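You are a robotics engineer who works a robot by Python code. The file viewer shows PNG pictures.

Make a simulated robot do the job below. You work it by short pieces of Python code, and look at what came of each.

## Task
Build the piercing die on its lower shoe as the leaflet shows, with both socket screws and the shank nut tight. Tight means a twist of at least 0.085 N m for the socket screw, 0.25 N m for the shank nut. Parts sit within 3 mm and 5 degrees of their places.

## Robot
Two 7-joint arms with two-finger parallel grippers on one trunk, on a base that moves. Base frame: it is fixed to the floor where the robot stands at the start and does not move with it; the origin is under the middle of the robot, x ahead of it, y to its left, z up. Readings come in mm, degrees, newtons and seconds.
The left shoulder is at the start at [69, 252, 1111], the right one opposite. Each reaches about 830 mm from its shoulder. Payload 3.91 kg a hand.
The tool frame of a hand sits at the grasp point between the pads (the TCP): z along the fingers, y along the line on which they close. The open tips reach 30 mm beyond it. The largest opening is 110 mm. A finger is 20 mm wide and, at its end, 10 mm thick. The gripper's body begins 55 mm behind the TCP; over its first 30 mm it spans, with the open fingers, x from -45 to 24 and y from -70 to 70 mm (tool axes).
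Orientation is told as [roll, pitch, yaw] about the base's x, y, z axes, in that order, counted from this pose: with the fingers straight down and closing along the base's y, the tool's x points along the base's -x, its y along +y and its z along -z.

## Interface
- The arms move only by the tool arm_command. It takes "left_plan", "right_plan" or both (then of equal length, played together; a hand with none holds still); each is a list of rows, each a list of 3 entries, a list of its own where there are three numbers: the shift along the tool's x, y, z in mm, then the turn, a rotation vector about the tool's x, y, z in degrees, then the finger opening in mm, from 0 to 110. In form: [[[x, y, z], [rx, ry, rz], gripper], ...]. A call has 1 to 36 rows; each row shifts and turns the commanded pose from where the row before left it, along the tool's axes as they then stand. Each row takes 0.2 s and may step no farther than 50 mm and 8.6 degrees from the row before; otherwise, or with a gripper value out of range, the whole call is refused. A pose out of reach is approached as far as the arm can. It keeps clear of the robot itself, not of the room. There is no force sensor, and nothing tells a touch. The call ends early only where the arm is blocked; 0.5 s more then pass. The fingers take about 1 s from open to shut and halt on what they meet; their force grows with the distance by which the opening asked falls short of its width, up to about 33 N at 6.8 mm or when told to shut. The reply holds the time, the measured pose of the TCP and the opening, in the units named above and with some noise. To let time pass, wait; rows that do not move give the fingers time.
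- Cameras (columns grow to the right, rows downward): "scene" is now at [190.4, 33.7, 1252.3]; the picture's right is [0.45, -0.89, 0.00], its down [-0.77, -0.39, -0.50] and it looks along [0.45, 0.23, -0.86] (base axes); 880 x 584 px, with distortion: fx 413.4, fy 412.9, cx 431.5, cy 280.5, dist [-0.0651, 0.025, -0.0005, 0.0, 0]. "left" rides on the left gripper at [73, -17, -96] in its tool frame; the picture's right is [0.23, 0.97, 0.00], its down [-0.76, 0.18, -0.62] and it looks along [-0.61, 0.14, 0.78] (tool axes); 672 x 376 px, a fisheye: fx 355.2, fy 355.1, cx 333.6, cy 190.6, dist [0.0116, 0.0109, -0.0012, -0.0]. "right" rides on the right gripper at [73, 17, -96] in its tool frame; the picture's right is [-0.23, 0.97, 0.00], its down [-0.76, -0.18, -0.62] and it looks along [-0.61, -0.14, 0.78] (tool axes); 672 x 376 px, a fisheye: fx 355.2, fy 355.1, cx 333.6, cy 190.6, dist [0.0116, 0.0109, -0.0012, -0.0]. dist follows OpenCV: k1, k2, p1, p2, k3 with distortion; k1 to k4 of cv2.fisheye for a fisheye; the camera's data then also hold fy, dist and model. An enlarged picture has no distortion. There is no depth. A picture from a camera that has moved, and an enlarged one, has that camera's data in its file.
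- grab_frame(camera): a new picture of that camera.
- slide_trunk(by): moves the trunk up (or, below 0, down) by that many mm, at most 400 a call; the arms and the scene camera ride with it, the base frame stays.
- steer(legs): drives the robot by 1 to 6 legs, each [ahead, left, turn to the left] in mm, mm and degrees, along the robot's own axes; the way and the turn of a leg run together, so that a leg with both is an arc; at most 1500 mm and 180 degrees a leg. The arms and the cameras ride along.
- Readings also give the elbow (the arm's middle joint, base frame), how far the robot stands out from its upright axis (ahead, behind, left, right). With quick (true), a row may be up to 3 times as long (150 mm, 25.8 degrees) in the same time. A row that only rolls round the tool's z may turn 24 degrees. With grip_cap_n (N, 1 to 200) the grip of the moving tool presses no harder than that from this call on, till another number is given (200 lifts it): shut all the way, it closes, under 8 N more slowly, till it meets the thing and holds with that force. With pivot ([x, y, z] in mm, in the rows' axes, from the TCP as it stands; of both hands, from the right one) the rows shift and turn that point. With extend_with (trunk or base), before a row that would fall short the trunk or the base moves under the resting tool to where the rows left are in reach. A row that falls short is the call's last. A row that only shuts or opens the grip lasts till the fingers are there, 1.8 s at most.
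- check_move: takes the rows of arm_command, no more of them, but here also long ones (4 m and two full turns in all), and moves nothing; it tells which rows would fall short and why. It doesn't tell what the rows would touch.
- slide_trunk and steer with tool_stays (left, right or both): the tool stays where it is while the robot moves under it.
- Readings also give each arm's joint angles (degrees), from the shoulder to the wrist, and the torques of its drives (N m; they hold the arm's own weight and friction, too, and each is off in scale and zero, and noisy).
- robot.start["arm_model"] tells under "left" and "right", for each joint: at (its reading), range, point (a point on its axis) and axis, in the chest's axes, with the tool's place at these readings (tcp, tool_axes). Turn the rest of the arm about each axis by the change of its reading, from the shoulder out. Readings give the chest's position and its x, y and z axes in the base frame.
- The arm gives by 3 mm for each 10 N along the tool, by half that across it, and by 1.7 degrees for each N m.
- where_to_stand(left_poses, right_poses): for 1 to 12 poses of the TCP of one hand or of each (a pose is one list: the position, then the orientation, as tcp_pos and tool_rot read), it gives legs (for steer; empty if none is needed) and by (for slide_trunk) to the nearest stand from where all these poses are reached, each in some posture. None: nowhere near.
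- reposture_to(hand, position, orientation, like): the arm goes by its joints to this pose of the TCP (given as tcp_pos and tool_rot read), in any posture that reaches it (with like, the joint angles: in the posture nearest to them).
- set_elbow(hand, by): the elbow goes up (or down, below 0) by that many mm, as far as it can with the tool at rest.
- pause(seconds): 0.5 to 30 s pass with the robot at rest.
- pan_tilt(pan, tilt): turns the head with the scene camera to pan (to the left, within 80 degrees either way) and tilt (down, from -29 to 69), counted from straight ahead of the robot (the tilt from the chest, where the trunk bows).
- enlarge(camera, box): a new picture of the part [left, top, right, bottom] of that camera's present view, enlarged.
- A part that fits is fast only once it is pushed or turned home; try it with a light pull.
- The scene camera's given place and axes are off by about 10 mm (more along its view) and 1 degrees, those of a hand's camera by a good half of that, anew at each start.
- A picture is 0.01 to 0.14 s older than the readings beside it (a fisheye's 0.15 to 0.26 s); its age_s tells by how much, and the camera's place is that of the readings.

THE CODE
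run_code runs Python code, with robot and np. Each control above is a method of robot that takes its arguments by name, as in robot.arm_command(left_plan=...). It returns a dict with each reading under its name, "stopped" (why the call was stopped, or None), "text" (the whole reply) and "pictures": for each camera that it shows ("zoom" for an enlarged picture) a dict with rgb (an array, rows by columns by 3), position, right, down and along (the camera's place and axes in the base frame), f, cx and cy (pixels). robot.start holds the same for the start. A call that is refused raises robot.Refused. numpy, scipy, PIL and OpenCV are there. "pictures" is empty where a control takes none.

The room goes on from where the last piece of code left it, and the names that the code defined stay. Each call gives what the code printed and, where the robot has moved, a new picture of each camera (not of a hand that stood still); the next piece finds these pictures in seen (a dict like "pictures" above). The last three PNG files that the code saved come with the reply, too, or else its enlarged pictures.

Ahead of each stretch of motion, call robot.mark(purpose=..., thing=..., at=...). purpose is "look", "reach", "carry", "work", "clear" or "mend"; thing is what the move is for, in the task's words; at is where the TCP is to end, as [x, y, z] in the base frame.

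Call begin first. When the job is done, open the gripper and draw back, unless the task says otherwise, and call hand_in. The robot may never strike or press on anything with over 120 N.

Request:
begin()

```text
The code runs in /workdir/runs/start0.
time: 0.0
left_tcp_pos: [408.7, 307.5, 1150.0]
left_tool_rot: [0.0, -0.1, 0.1]
left_grip_width: 110.0
left_joint angles: [8.5, 128.5, 43.8, 110.8, 129.5, -91.6, 43.0]
left_joint torques: [11.95, 7.24, 6.07, -5.63, 0.03, -0.02, 0.02]
left_elbow: [166.7, 499.2, 1313.6]
right_tcp_pos: [297.2, -403.9, 1104.6]
right_tool_rot: [0.0, -0.1, 0.0]
right_grip_width: 109.8
right_joint angles: [55.7, 119.3, -4.2, 129.1, -54.1, 91.6, -148.5]
right_joint torques: [4.08, 9.79, 6.14, -3.4, 0.08, -0.05, 0.04]
right_elbow: [23.5, -542.2, 1267.9]
trunk travel left (down, up): [-375.0, 139.0]
robot x, y, heading: [1.1, 2.2, 0.0]
stands out: [460.0, 300.0, 580.0, 624.0]
chest position: [52.3, -0.5, 1121.4]
chest axes: [[0.8749, 0.0, -0.4843], [0.0, 1.0, 0.0], [0.4843, 0.0, 0.8749]]
head pan, tilt: [26.9, 59.8]
at 0 s; pictures: scene, right, left
```

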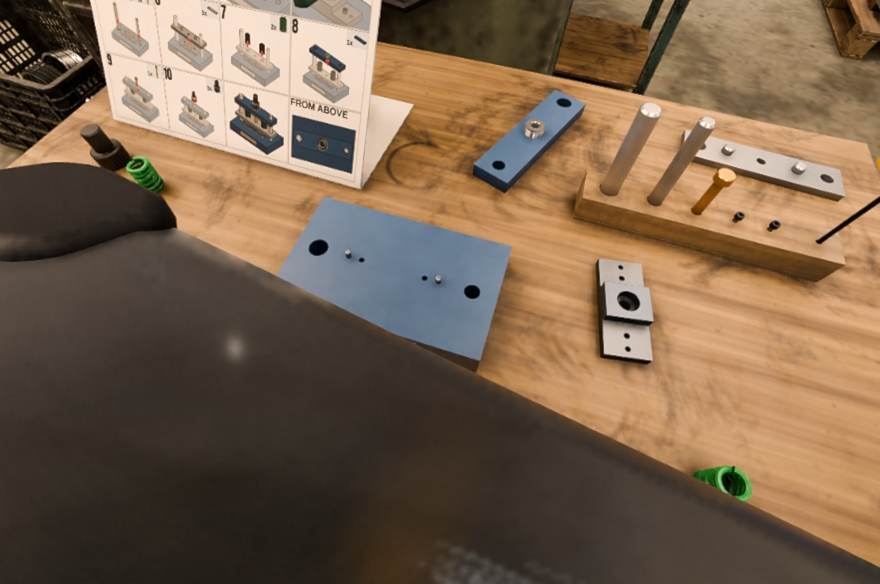

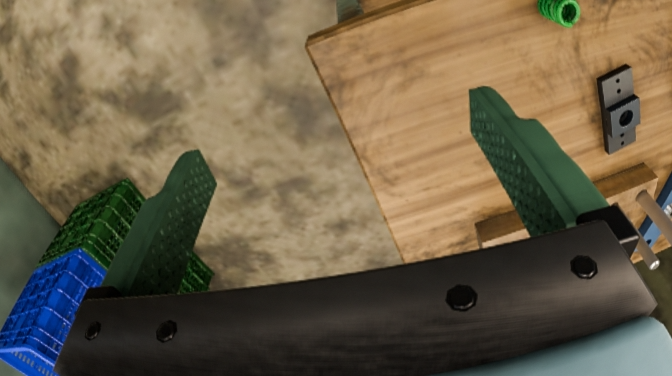

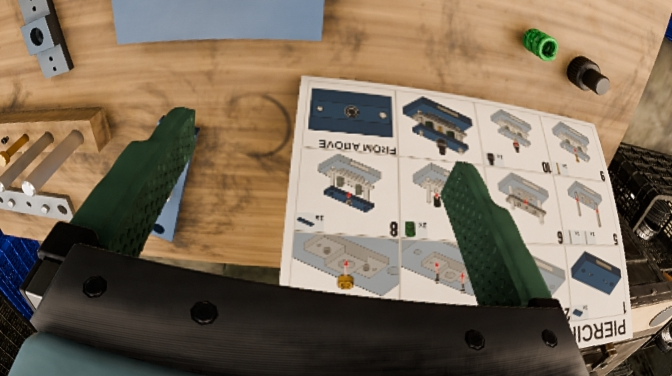

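```python
s=robot.start
for k,v in s.items():
    if k!='pictures': print(k, v)
for c,p in s['pictures'].items():
    print(c,{k:v for k,v in p.items() if k!='rgb'})
r=robot.enlarge(camera='scene',box=[90,0,400,200])
print(r['text'])
from PIL import Image
Image.fromarray(r['pictures']['zoom']['rgb']).save('z1.png')
print({k:v for k,v in r['pictures']['zoom'].items() if k!='rgb'}, r['pictures']['zoom']['rgb'].shape)
```

```text
stopped None
text time: 0.0
left_tcp_pos: [408.7, 307.5, 1150.0]
left_tool_rot: [0.0, -0.1, 0.1]
left_grip_width: 110.0
left_joint angles: [8.5, 128.5, 43.8, 110.8, 129.5, -91.6, 43.0]
left_joint torques: [11.95, 7.24, 6.07, -5.63, 0.03, -0.02, 0.02]
left_elbow: [166.7, 499.2, 1313.6]
right_tcp_pos: [297.2, -403.9, 1104.6]
right_tool_rot: [0.0, -0.1, 0.0]
right_grip_width: 109.8
right_joint angles: [55.7, 119.3, -4.2, 129.1, -54.1, 91.6, -148.5]
right_joint torques: [4.08, 9.79, 6.14, -3.4, 0.08, -0.05, 0.04]
right_elbow: [23.5, -542.2, 1267.9]
trunk travel left (down, up): [-375.0, 139.0]
robot x, y, heading: [1.1, 2.2, 0.0]
stands out: [460.0, 300.0, 580.0, 624.0]
chest position: [52.3, -0.5, 1121.4]
chest axes: [[0.8749, 0.0, -0.4843], [0.0, 1.0, 0.0], [0.4843, 0.0, 0.8749]]
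head pan, tilt: [26.9, 59.8]
time 0.0
left_tcp_pos [408.7, 307.5, 1150.0]
left_tool_rot [0.0, -0.1, 0.1]
left_grip_width 110.0
left_joint angles [8.5, 128.5, 43.8, 110.8, 129.5, -91.6, 43.0]
left_joint torques [11.95, 7.24, 6.07, -5.63, 0.03, -0.02, 0.02]
left_elbow [166.7, 499.2, 1313.6]
right_tcp_pos [297.2, -403.9, 1104.6]
right_tool_rot [0.0, -0.1, 0.0]
right_grip_width 109.8
right_joint angles [55.7, 119.3, -4.2, 129.1, -54.1, 91.6, -148.5]
right_joint torques [4.08, 9.79, 6.14, -3.4, 0.08, -0.05, 0.04]
right_elbow [23.5, -542.2, 1267.9]
trunk travel left (down, up) [-375.0, 139.0]
robot x, y, heading [1.1, 2.2, 0.0]
stands out [460.0, 300.0, 580.0, 624.0]
chest position [52.3, -0.5, 1121.4]
chest axes [[0.8749, 0.0, -0.4843], [0.0, 1.0, 0.0], [0.4843, 0.0, 0.8749]]
head pan, tilt [26.9, 59.8]
arm_model {'left': {'at': [8.54, 128.52, 43.76, 110.84, 129.49, -91.63, 43.0], 'range': [[-66.0, 170.0], [-23.0, 147.0], [-147.0, 147.0], [2.0, 144.0], [-164.0, 164.0], [-115.0, 115.0], [-172.0, 172.0]], 'point': [[20.0, 182.0, 0.0], [20.0, 252.0, 0.0], [10.8, 330.1, 61.5], [8.2, 499.5, 224.2], [73.9, 449.9, 285.8], [204.5, 307.6, 365.5], [231.2, 307.6, 317.4]], 'axis': [[0.0, -1.0, 0.0], [0.9889, 0.0, 0.1485], [0.0925, -0.7824, -0.6159], [0.7679, 0.4498, -0.4561], [-0.6253, 0.6809, -0.3812], [-0.5956, -0.7321, -0.3306], [-0.4861, 0.0009, 0.8739]], 'slides': [False, False, False, False, False, False, False], 'tcp': [296.9, 307.4, 199.4], 'tool_axes': [[-0.8739, -0.0011, -0.4861], [-0.0005, 1.0, -0.0013], [0.4861, -0.0009, -0.8739]]}, 'right': {'at': [55.72, 119.33, -4.2, 129.11, -54.09, 91.57, -148.46], 'range': [[-66.0, 170.0], [-23.0, 147.0], [-147.0, 147.0], [2.0, 144.0], [-164.0, 164.0], [-115.0, 115.0], [-172.0, 172.0]], 'point': [[20.0, -182.0, 0.0], [20.0, -252.0, 0.0],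 [-20.4, -339.0, 27.5], [-96.3, -543.2, 115.5], [-22.1, -512.9, 179.8], [130.9, -403.8, 271.2], [157.5, -403.8, 223.1]], 'axis': [[0.0, -1.0, 0.0], [-0.5632, 0.0, -0.8263], [-0.4048, -0.8718, 0.2759], [-0.6772, 0.4885, 0.5503], [0.7321, 0.5222, 0.4374], [-0.4568, 0.8527, -0.2533], [0.485, 0.0, -0.8745]], 'slides': [False, False, False, False, False, False, False], 'tcp': [223.0, -403.8, 105.0], 'tool_axes': [[-0.8745, 0.0009, -0.485], [0.0007, 1.0, 0.0005], [0.485, 0.0, -0.8745]]}}
scene {'position': array([ 190.4,   33.7, 1252.3]), 'right': array([ 0.4519, -0.892 ,  0.    ]), 'down': array([-0.7712, -0.3907, -0.5025]), 'along': array([ 0.4483,  0.2271, -0.8646]), 'f': 413.4, 'cx': 431.5, 'cy': 280.5, 'fy': 412.9, 'dist': array([-0.0651,  0.025 , -0.0005,  0.    ,  0.    ]), 'model': 'radial', 'age_s': 0.099}
right {'position': array([ 225.4, -387.6, 1200.7]), 'right': array([2.287e-01, 9.735e-01, 9.000e-04]), 'down': array([ 0.7604, -0.1792,  0.6241]), 'along': array([ 0.6078, -0.1421, -0.7813]), 'f': 355.2, 'cx': 333.6, 'cy': 190.6, 'fy': 355.1, 'dist': array([ 0.0116,  0.0109, -0.0012, -0.    ]), 'model': 'fisheye', 'age_s': 0.242}
left {'position': array([ 336. ,  291.7, 1246.8]), 'right': array([-0.2281,  0.9737, -0.0014]), 'down': array([0.7608, 0.1791, 0.6238]), 'along': array([ 0.6077,  0.1412, -0.7815]), 'f': 355.2, 'cx': 333.6, 'cy': 190.6, 'fy': 355.1, 'dist': array([ 0.0116,  0.0109, -0.0012, -0.    ]), 'model': 'fisheye', 'age_s': 0.215}
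2.71 times; it has an f, cx and cy of its own
{'position': array([ 190.4,   33.7, 1252.3]), 'right': array([ 0.4519, -0.892 ,  0.    ]), 'down': array([-0.7712, -0.3907, -0.5025]), 'along': array([ 0.4483,  0.2271, -0.8646]), 'f': 1120.2, 'cx': 965.4, 'cy': 796.1, 'age_s': 0.099} (580, 880, 3)
at 0 s; pictures: z1.png
```

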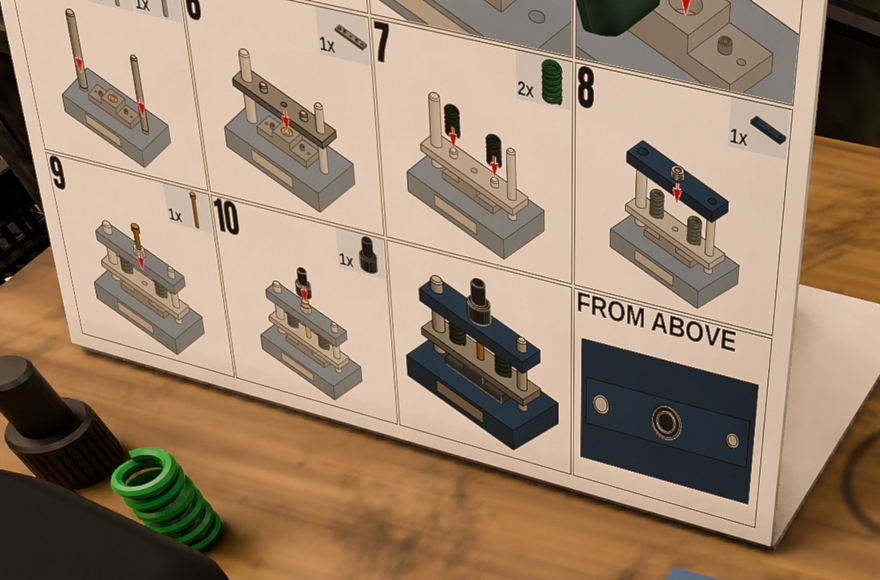

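```python
import pickle
robot.mark(purpose='look',thing='leaflet',at=[408.7, 307.5, 1150.0])
S0=s['pictures']['scene']
def Z(cam,box,name=None):
    r=robot.enlarge(camera=cam,box=list(box))
    p=r['pictures']['zoom']
    if name: Image.fromarray(p['rgb']).save(name)
    return p
A0={}
A0['shoe']=Z('scene',[270,185,530,380])
A0['rack']=Z('scene',[560,80,880,290])
A0['block']=Z('scene',[560,240,700,380])
A0['upper']=Z('scene',[455,75,615,200])
A0['nut']=Z('scene',[60,110,190,205])
A0['spr']=Z('scene',[670,440,790,520])
r=robot.pan_tilt(pan=35,tilt=38)
print(r['text'])
Image.fromarray(A0['shoe']['rgb']).save('a.png');Image.fromarray(A0['rack']['rgb']).save('b.png');Image.fromarray(A0['block']['rgb']).save('c.png')
```

```text
time: 1.2
left_tcp_pos: [408.7, 307.5, 1150.0]
left_tool_rot: [0.0, -0.1, 0.1]
left_grip_width: 110.0
left_joint angles: [8.5, 128.5, 43.8, 110.8, 129.5, -91.6, 43.0]
left_joint torques: [11.92, 7.22, 6.16, -5.66, 0.03, -0.04, 0.04]
left_elbow: [166.7, 499.2, 1313.6]
right_tcp_pos: [297.2, -403.9, 1104.6]
right_tool_rot: [0.0, -0.1, 0.0]
right_grip_width: 109.8
right_joint angles: [55.7, 119.3, -4.2, 129.1, -54.1, 91.6, -148.5]
right_joint torques: [3.96, 9.42, 6.16, -3.36, 0.05, -0.09, 0.1]
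right_elbow: [23.5, -542.2, 1267.9]
trunk travel left (down, up): [-375.0, 139.0]
robot x, y, heading: [1.1, 2.2, 0.0]
stands out: [460.0, 300.0, 580.0, 624.0]
chest position: [52.3, -0.5, 1121.4]
chest axes: [[0.8749, 0.0, -0.4843], [0.0, 1.0, 0.0], [0.4843, 0.0, 0.8749]]
head pan, tilt: [35.0, 37.9]
at 1 s; pictures: scene, a.png, b.png, c.png
```

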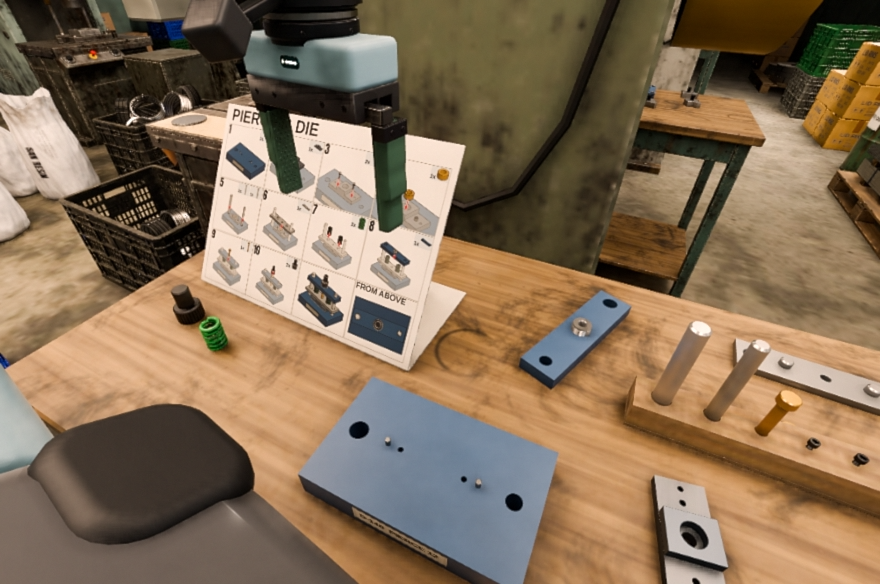

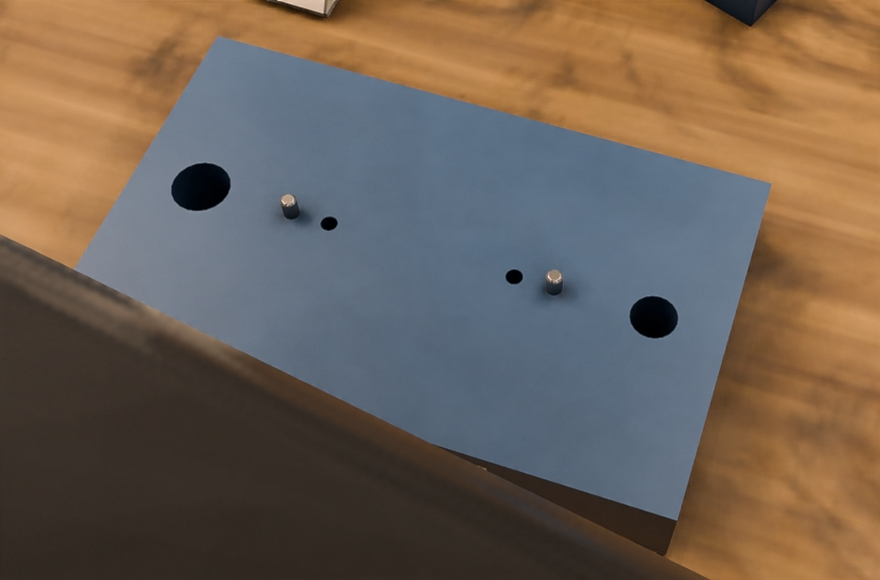

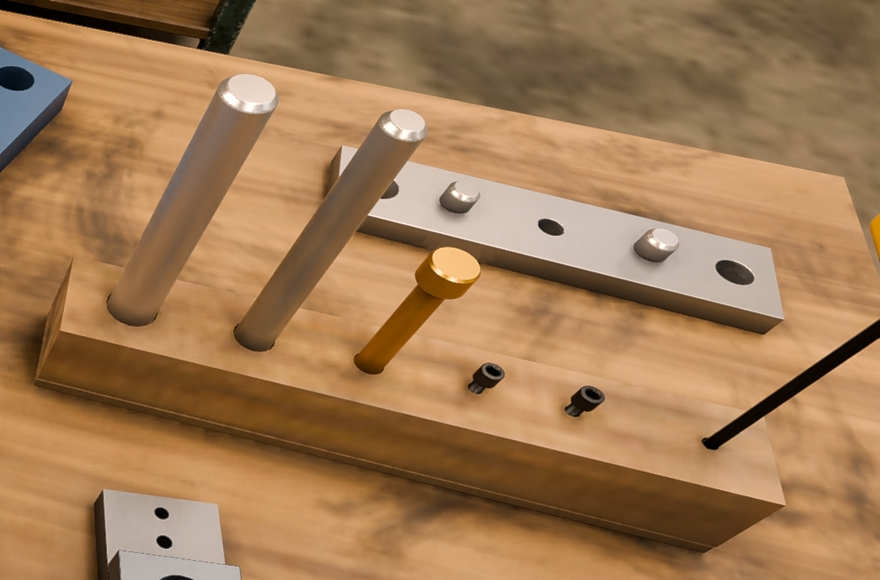

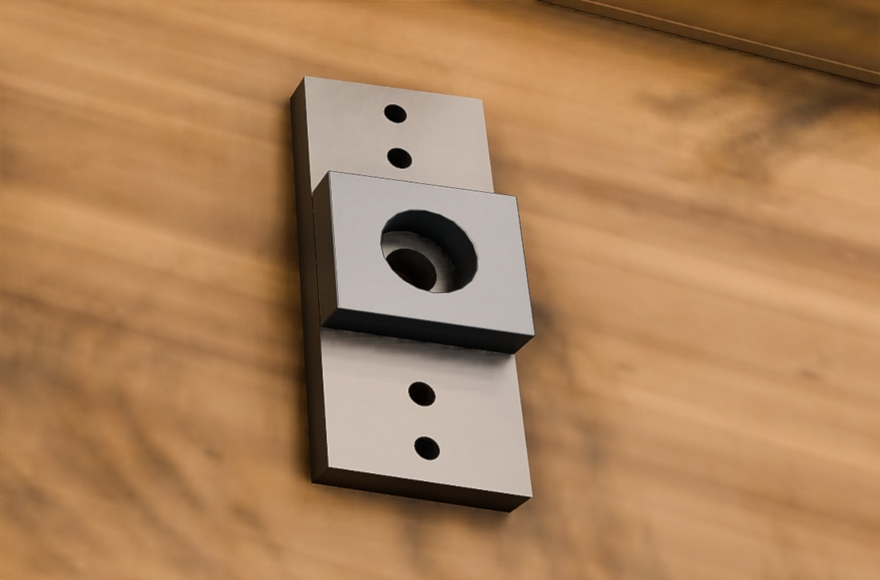

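```python
S1=seen['scene']
A1={}
A1['l1']=Z('scene',[215,100,345,200],'a.png')
A1['l2']=Z('scene',[305,135,465,245],'b.png')
A1['l3']=Z('left',[275,200,480,320],'c.png')
```

```text
at 1 s; pictures: a.png, b.png, c.png
```

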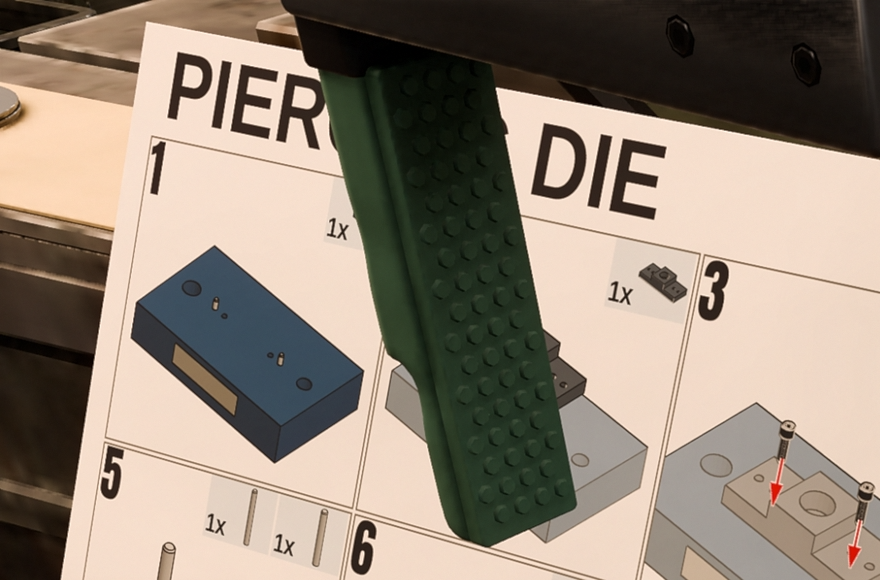

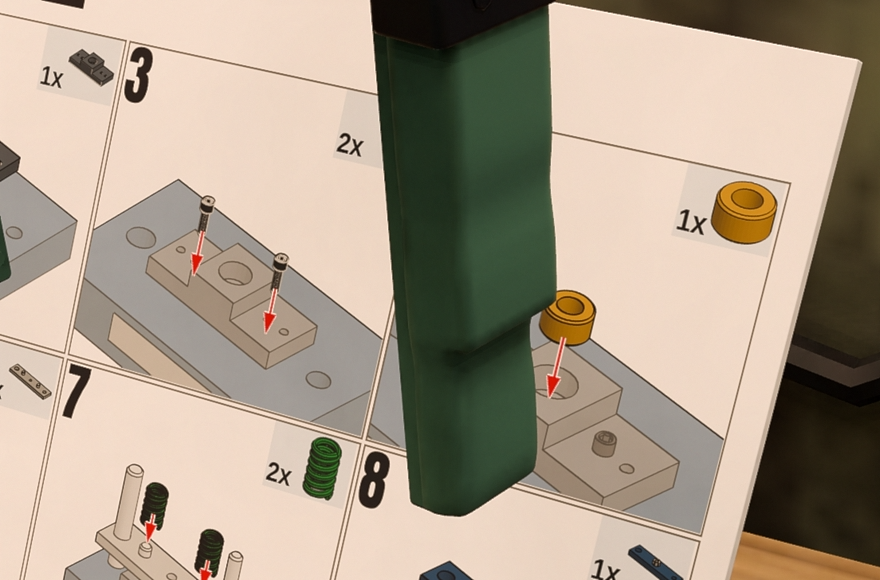

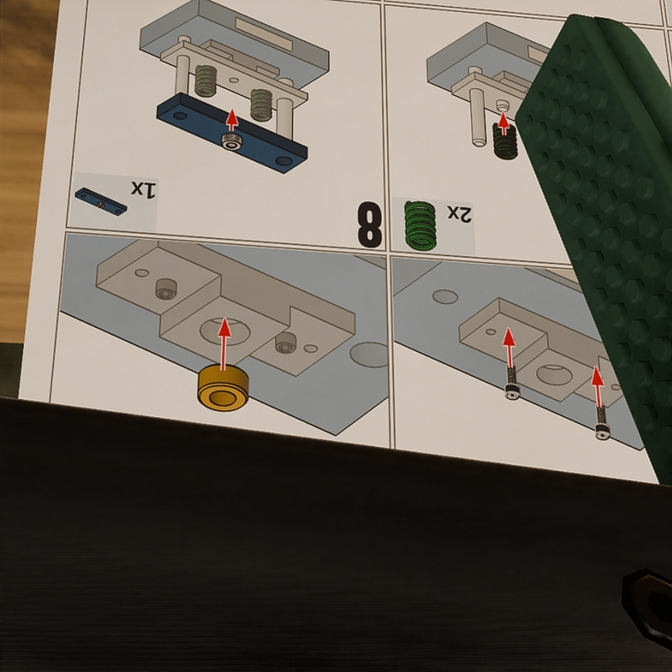

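```python
A1['shoe']=Z('scene',[290,365,570,584],'a.png')
A1['nut']=Z('scene',[150,275,260,360])
A1['upper']=Z('scene',[505,280,645,395])
A1['rack']=Z('scene',[615,300,880,510])
A1['l4']=Z('scene',[200,170,420,350],'b.png')
robot.mark(purpose='look',thing='parts on the bench',at=[297.2, -403.9, 1104.6])
r=robot.pan_tilt(pan=-15,tilt=52)
```

```text
at 3 s; pictures: scene, a.png, b.png
```

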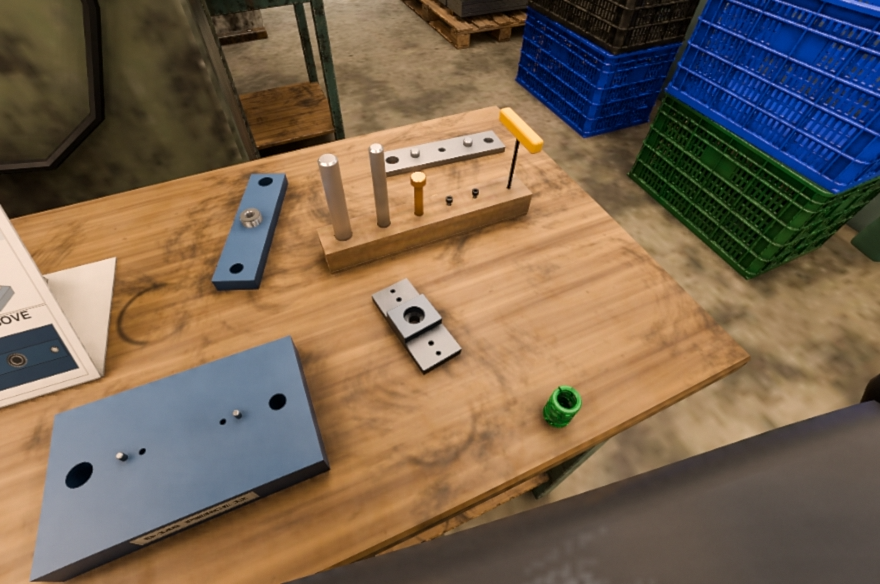

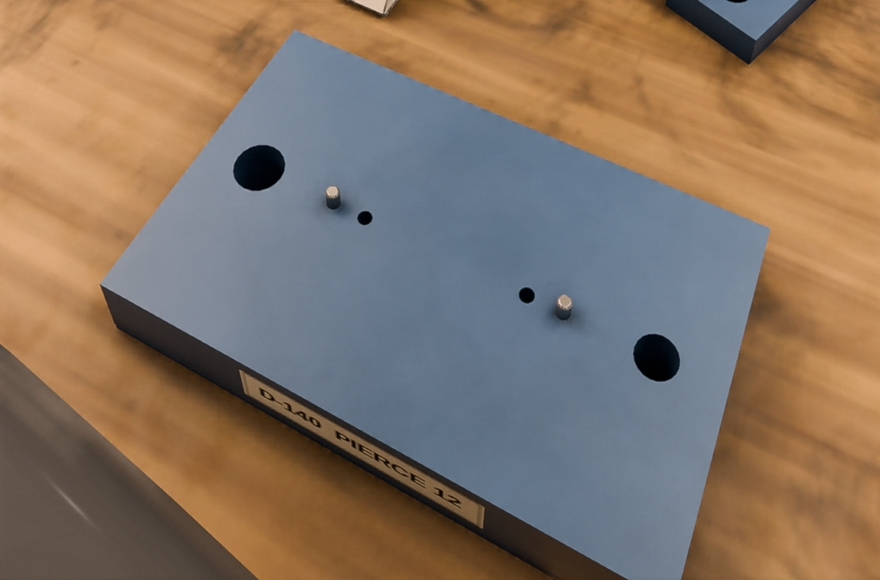

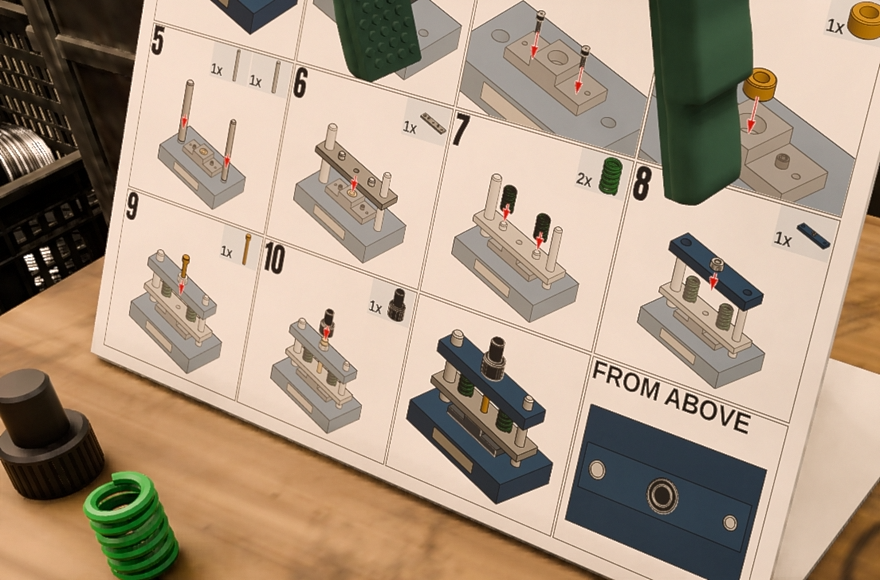

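```python
S2=seen['scene']
print({k:v for k,v in S2.items() if k!='rgb'})
print({k:v for k,v in S1.items() if k!='rgb'})
A2={}
A2['shoe']=Z('scene',[20,325,340,584])
A2['block']=Z('scene',[350,270,490,380])
A2['spr']=Z('scene',[510,370,620,445])
A2['upper']=Z('scene',[170,165,330,300])
A2['rack']=Z('scene',[305,100,560,280],'a.png')
A2['key']=Z('scene',[430,100,570,215],'b.png')
A2['strip']=Z('scene',[370,110,520,210],'c.png')
```

```text
{'position': array([ 205.6,  -21.7, 1263.2]), 'right': array([-0.2576, -0.9662,  0.    ]), 'down': array([-0.761 ,  0.2029, -0.6162]), 'along': array([ 0.5954, -0.1588, -0.7876]), 'f': 413.4, 'cx': 431.5, 'cy': 280.5, 'fy': 412.9, 'dist': array([-0.0651,  0.025 , -0.0005,  0.    ,  0.    ]), 'model': 'radial', 'age_s': 0.128}
{'position': array([ 204.5,   56.4, 1285.7]), 'right': array([ 0.5732, -0.8194,  0.    ]), 'down': array([-0.5038, -0.3524, -0.7887]), 'along': array([ 0.6463,  0.452 , -0.6148]), 'f': 413.4, 'cx': 431.5, 'cy': 280.5, 'fy': 412.9, 'dist': array([-0.0651,  0.025 , -0.0005,  0.    ,  0.    ]), 'model': 'radial', 'age_s': 0.115}
at 3 s; pictures: a.png, b.png, c.png
```

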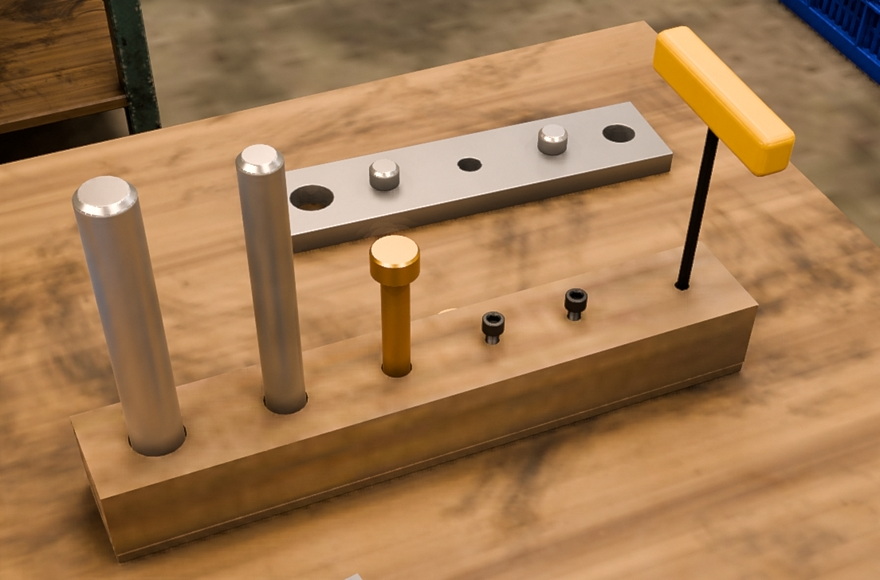

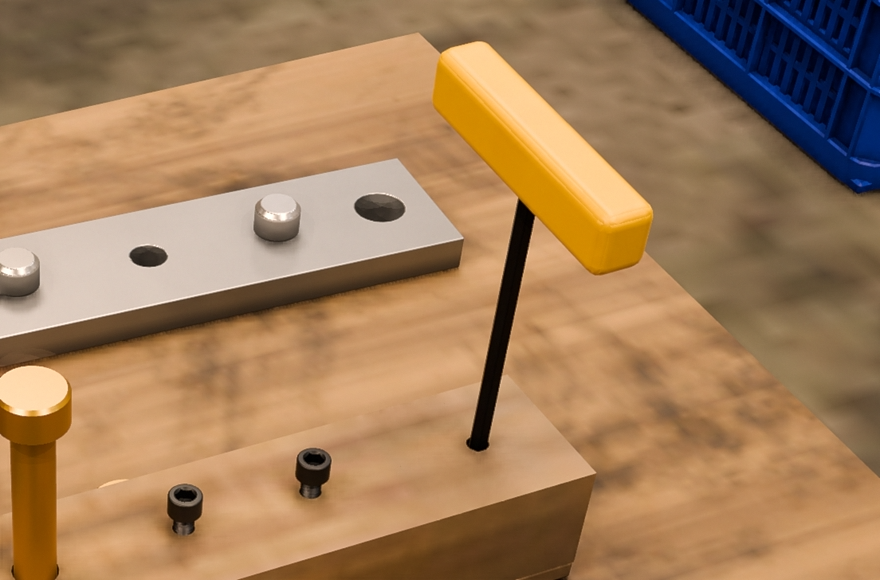

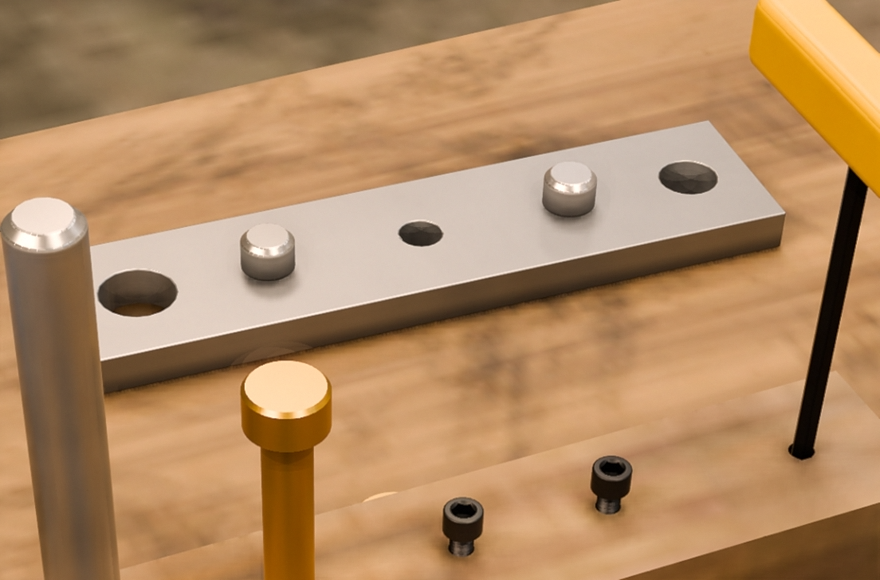

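```python
import cv2, os
from scipy.spatial.transform import Rotation as Rot
from scipy.optimize import least_squares
np.set_printoptions(precision=2,suppress=True,linewidth=150)
def camR(p):
    M=np.stack([p['right'],p['down'],p['along']],1).astype(float)
    U,_,Vt=np.linalg.svd(M); return U@Vt
def nrm(p,uv):
    uv=np.asarray(uv,float).reshape(-1,2)
    K=np.array([[p['f'],0,p['cx']],[0,p.get('fy',p['f']),p['cy']],[0,0,1]])
    m=p.get('model')
    if m=='fisheye': x=cv2.fisheye.undistortPoints(uv[:,None],K,np.array(p['dist'],float))[:,0]
    elif m=='radial': x=cv2.undistortPoints(uv[:,None],K,np.array(p['dist'],float))[:,0]
    else: x=(uv-K[:2,2])/[K[0,0],K[1,1]]
    return x
def ray(p,uv):
    x=nrm(p,uv); d=np.c_[x,np.ones(len(x))]@camR(p).T
    d/=np.linalg.norm(d,axis=1)[:,None]
    return d[0] if np.ndim(uv)==1 else d
def onz(p,uv,z):
    d=ray(p,uv); o=np.array(p['position'],float)
    return o+d*((z-o[2])/d[...,2])[...,None]
def proj(p,P):
    P=np.asarray(P,float); one=P.ndim==1; Q=(P.reshape(-1,3)-p['position'])@camR(p)
    K=np.array([[p['f'],0,p['cx']],[0,p.get('fy',p['f']),p['cy']],[0,0,1]])
    m=p.get('model')
    if m=='fisheye': x=cv2.fisheye.projectPoints(Q[:,None],np.zeros(3),np.zeros(3),K,np.array(p['dist'],float))[0][:,0]
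    elif m=='radial': x=cv2.projectPoints(Q[:,None],np.zeros(3),np.zeros(3),K,np.array(p['dist'],float))[0][:,0]
    else: x=Q[:,:2]/Q[:,2:]*[K[0,0],K[1,1]]+K[:2,2]
    return x[0] if one else x
def tri(obs):
    A=np.zeros((3,3));b=np.zeros(3)
    for p,uv in obs:
        d=ray(p,uv);M=np.eye(3)-np.outer(d,d);A+=M;b+=M@p['position']
    X=np.linalg.solve(A,b)
    return X,[round(float(np.linalg.norm(np.cross(X-p['position'],ray(p,uv)))),2) for p,uv in obs]
def save(p,name):
    Image.fromarray(p['rgb'] if isinstance(p,dict) else p).save(name)
L0=robot.grab_frame(camera='left')['pictures']['left']; R0=robot.grab_frame(camera='right')['pictures']['right']
B0={}
B0['Rblock']=Z('right',[520,0,672,170],'a.png')
B0['Rrack']=Z('right',[460,130,672,300],'b.png')
B0['Lblock']=Z('left',[0,0,210,240],'c.png')
B0['Lnut']=Z('left',[500,0,640,120])
B0['Lshoe']=Z('left',[100,0,340,100])
```

```text
at 3 s; pictures: a.png, b.png, c.png
```

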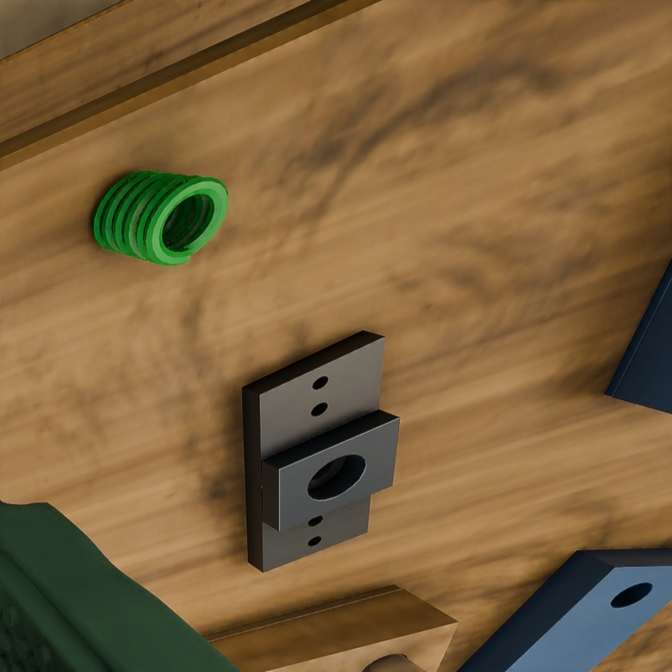

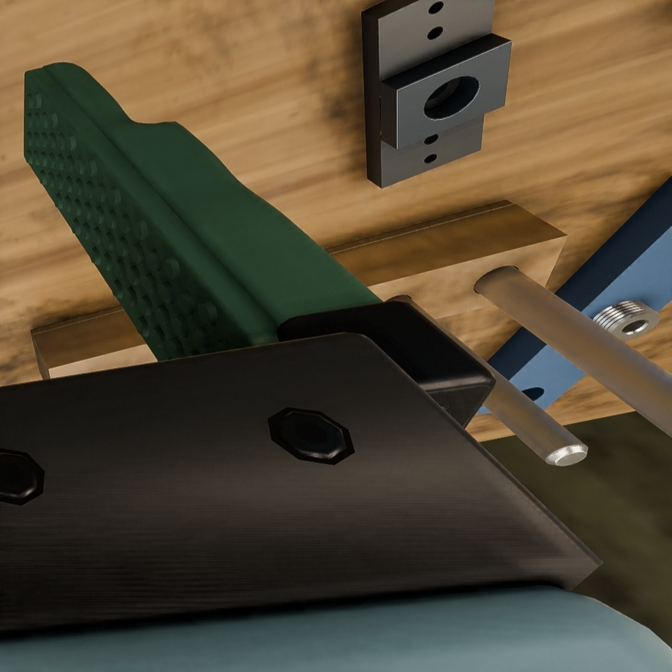

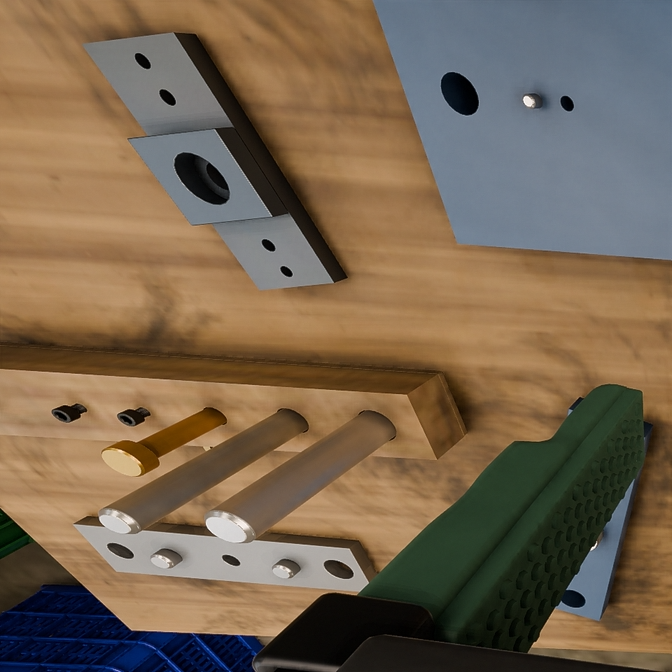

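```python
save(A2['block'],'a.png');save(A2['shoe'],'b.png');save(A2['upper'],'c.png')
Rb=B0['Rblock'];Lb=B0['Lblock']
for n,a,b,c in [('h1',(427,448),(320,383),(143,61)),('h2',(421,393),(319,409),(168,97)),('h3',(399,158),(315,521),(268,245)),('h4',(395,113),(314,541),(286,271))]:
    print(n,tri([(A0['block'],a),(Rb,b),(Lb,c)]))
```

```text
h1 (array([409.79, -75.94, 865.02]), [0.53, 8.3, 8.77])
h2 (array([423.75, -71.12, 864.97]), [0.7, 8.24, 8.81])
h3 (array([491.07, -48.85, 865.46]), [2.79, 7.3, 9.52])
h4 (array([505.05, -44.21, 865.4 ]), [2.97, 7.29, 9.57])
at 3 s; pictures: a.png, b.png, c.png
```

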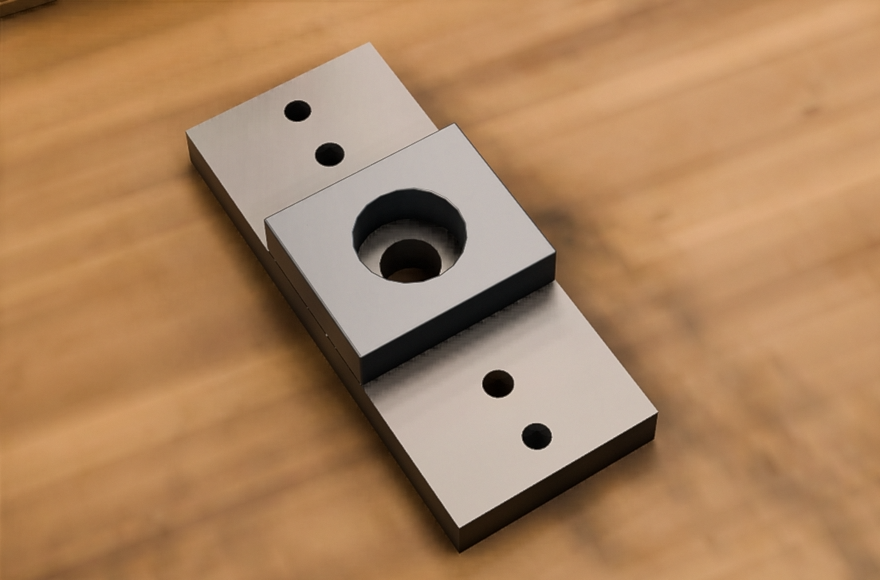

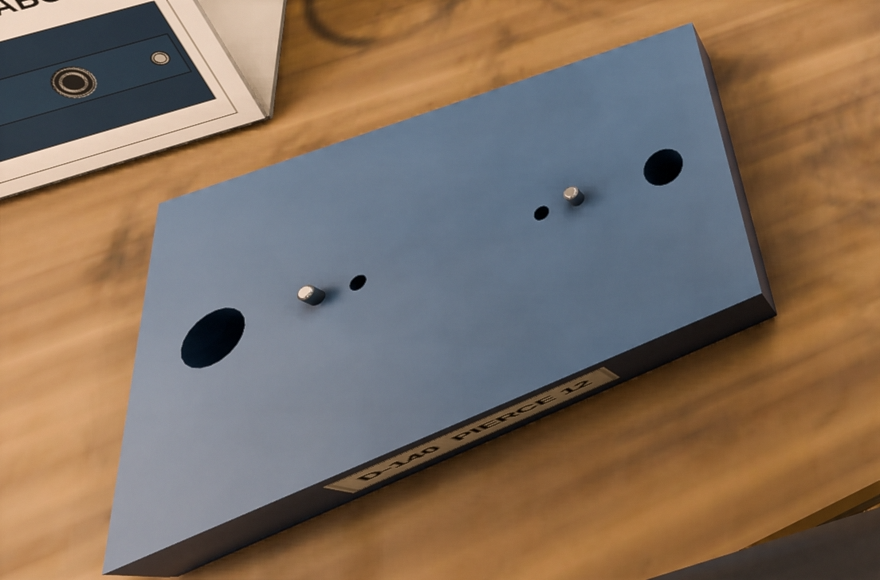

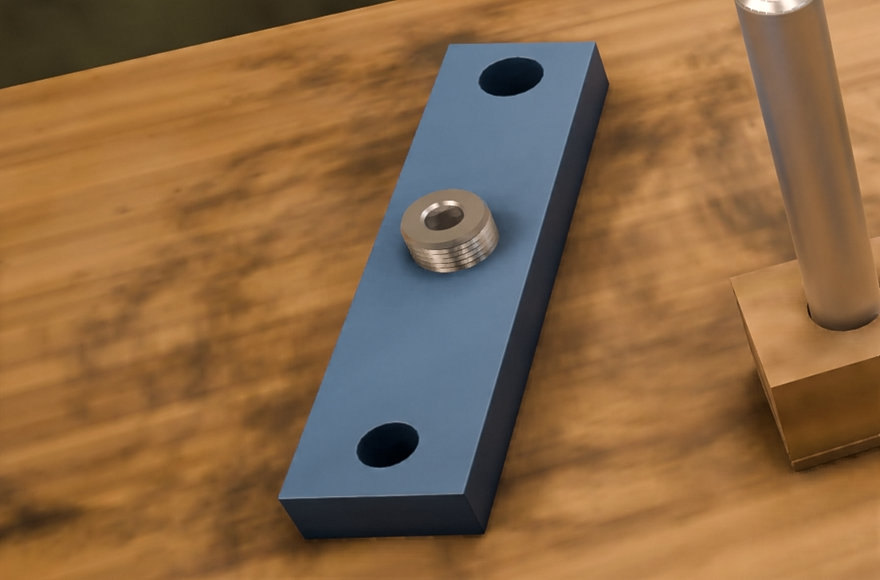

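```python
save(B0['Lnut'],'a.png');save(A1['nut'],'b.png');save(B0['Lshoe'],'c.png')
for c,p in [('L',L0),('R',R0)]: print(c,{k:v for k,v in p.items() if k!='rgb'})
r=robot.grab_frame(camera='left'); print(r.keys()); print(r['text'])
print([m for m in dir(robot) if not m.startswith('_')])
```

```text
L {'position': array([ 336. ,  291.7, 1246.8]), 'right': array([-0.23,  0.97, -0.  ]), 'down': array([0.76, 0.18, 0.62]), 'along': array([ 0.61,  0.14, -0.78]), 'f': 355.2, 'cx': 333.6, 'cy': 190.6, 'fy': 355.1, 'dist': array([ 0.01,  0.01, -0.  , -0.  ]), 'model': 'fisheye', 'age_s': 0.211}
R {'position': array([ 225.4, -387.6, 1200.7]), 'right': array([0.23, 0.97, 0.  ]), 'down': array([ 0.76, -0.18,  0.62]), 'along': array([ 0.61, -0.14, -0.78]), 'f': 355.2, 'cx': 333.6, 'cy': 190.6, 'fy': 355.1, 'dist': array([ 0.01,  0.01, -0.  , -0.  ]), 'model': 'fisheye', 'age_s': 0.238}
dict_keys(['stopped', 'text', 'taken', 'pictures'])
taken
['Refused', 'start']
at 3 s; pictures: a.png, b.png, c.png
```

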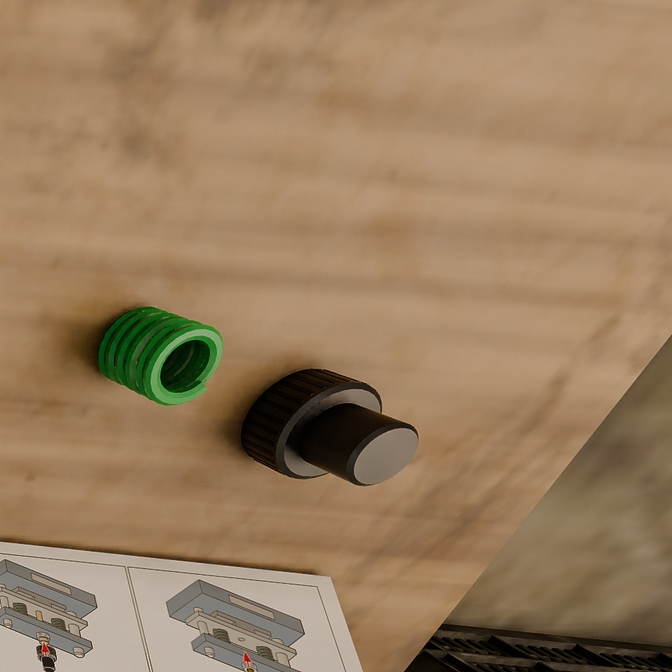

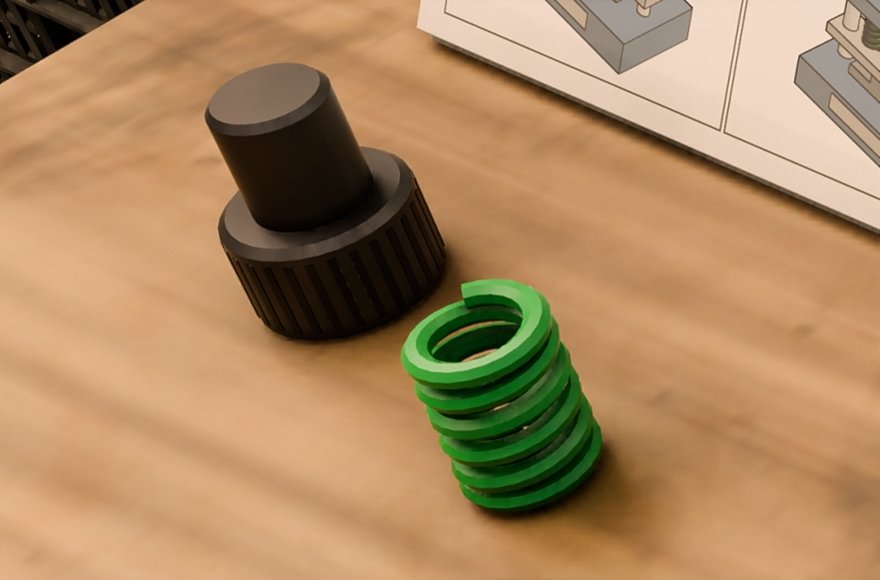

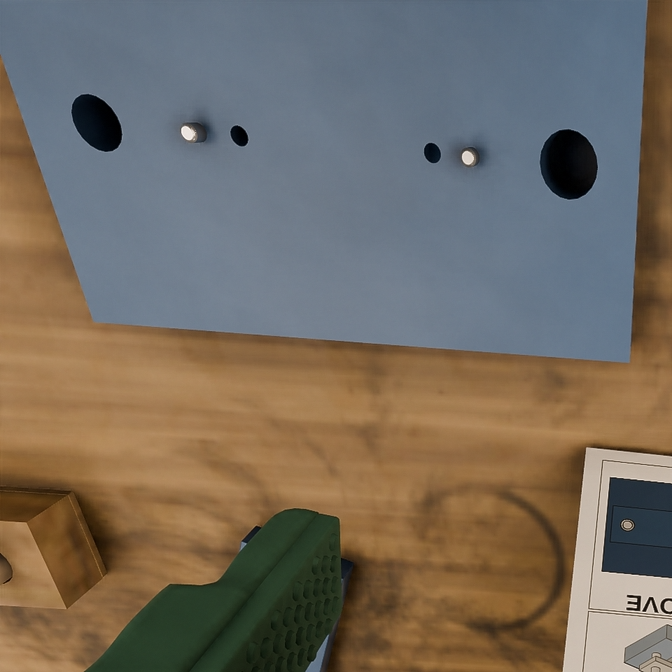

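```python
from scipy import ndimage as ndi
from skimage import measure as _m if False else None
```

```text
Traceback (most recent call last):
  File "code9", line 2
    from skimage import measure as _m if False else None
                                      ^^
SyntaxError: invalid syntax
at 3 s; pictures: none, as the robot has not moved
```

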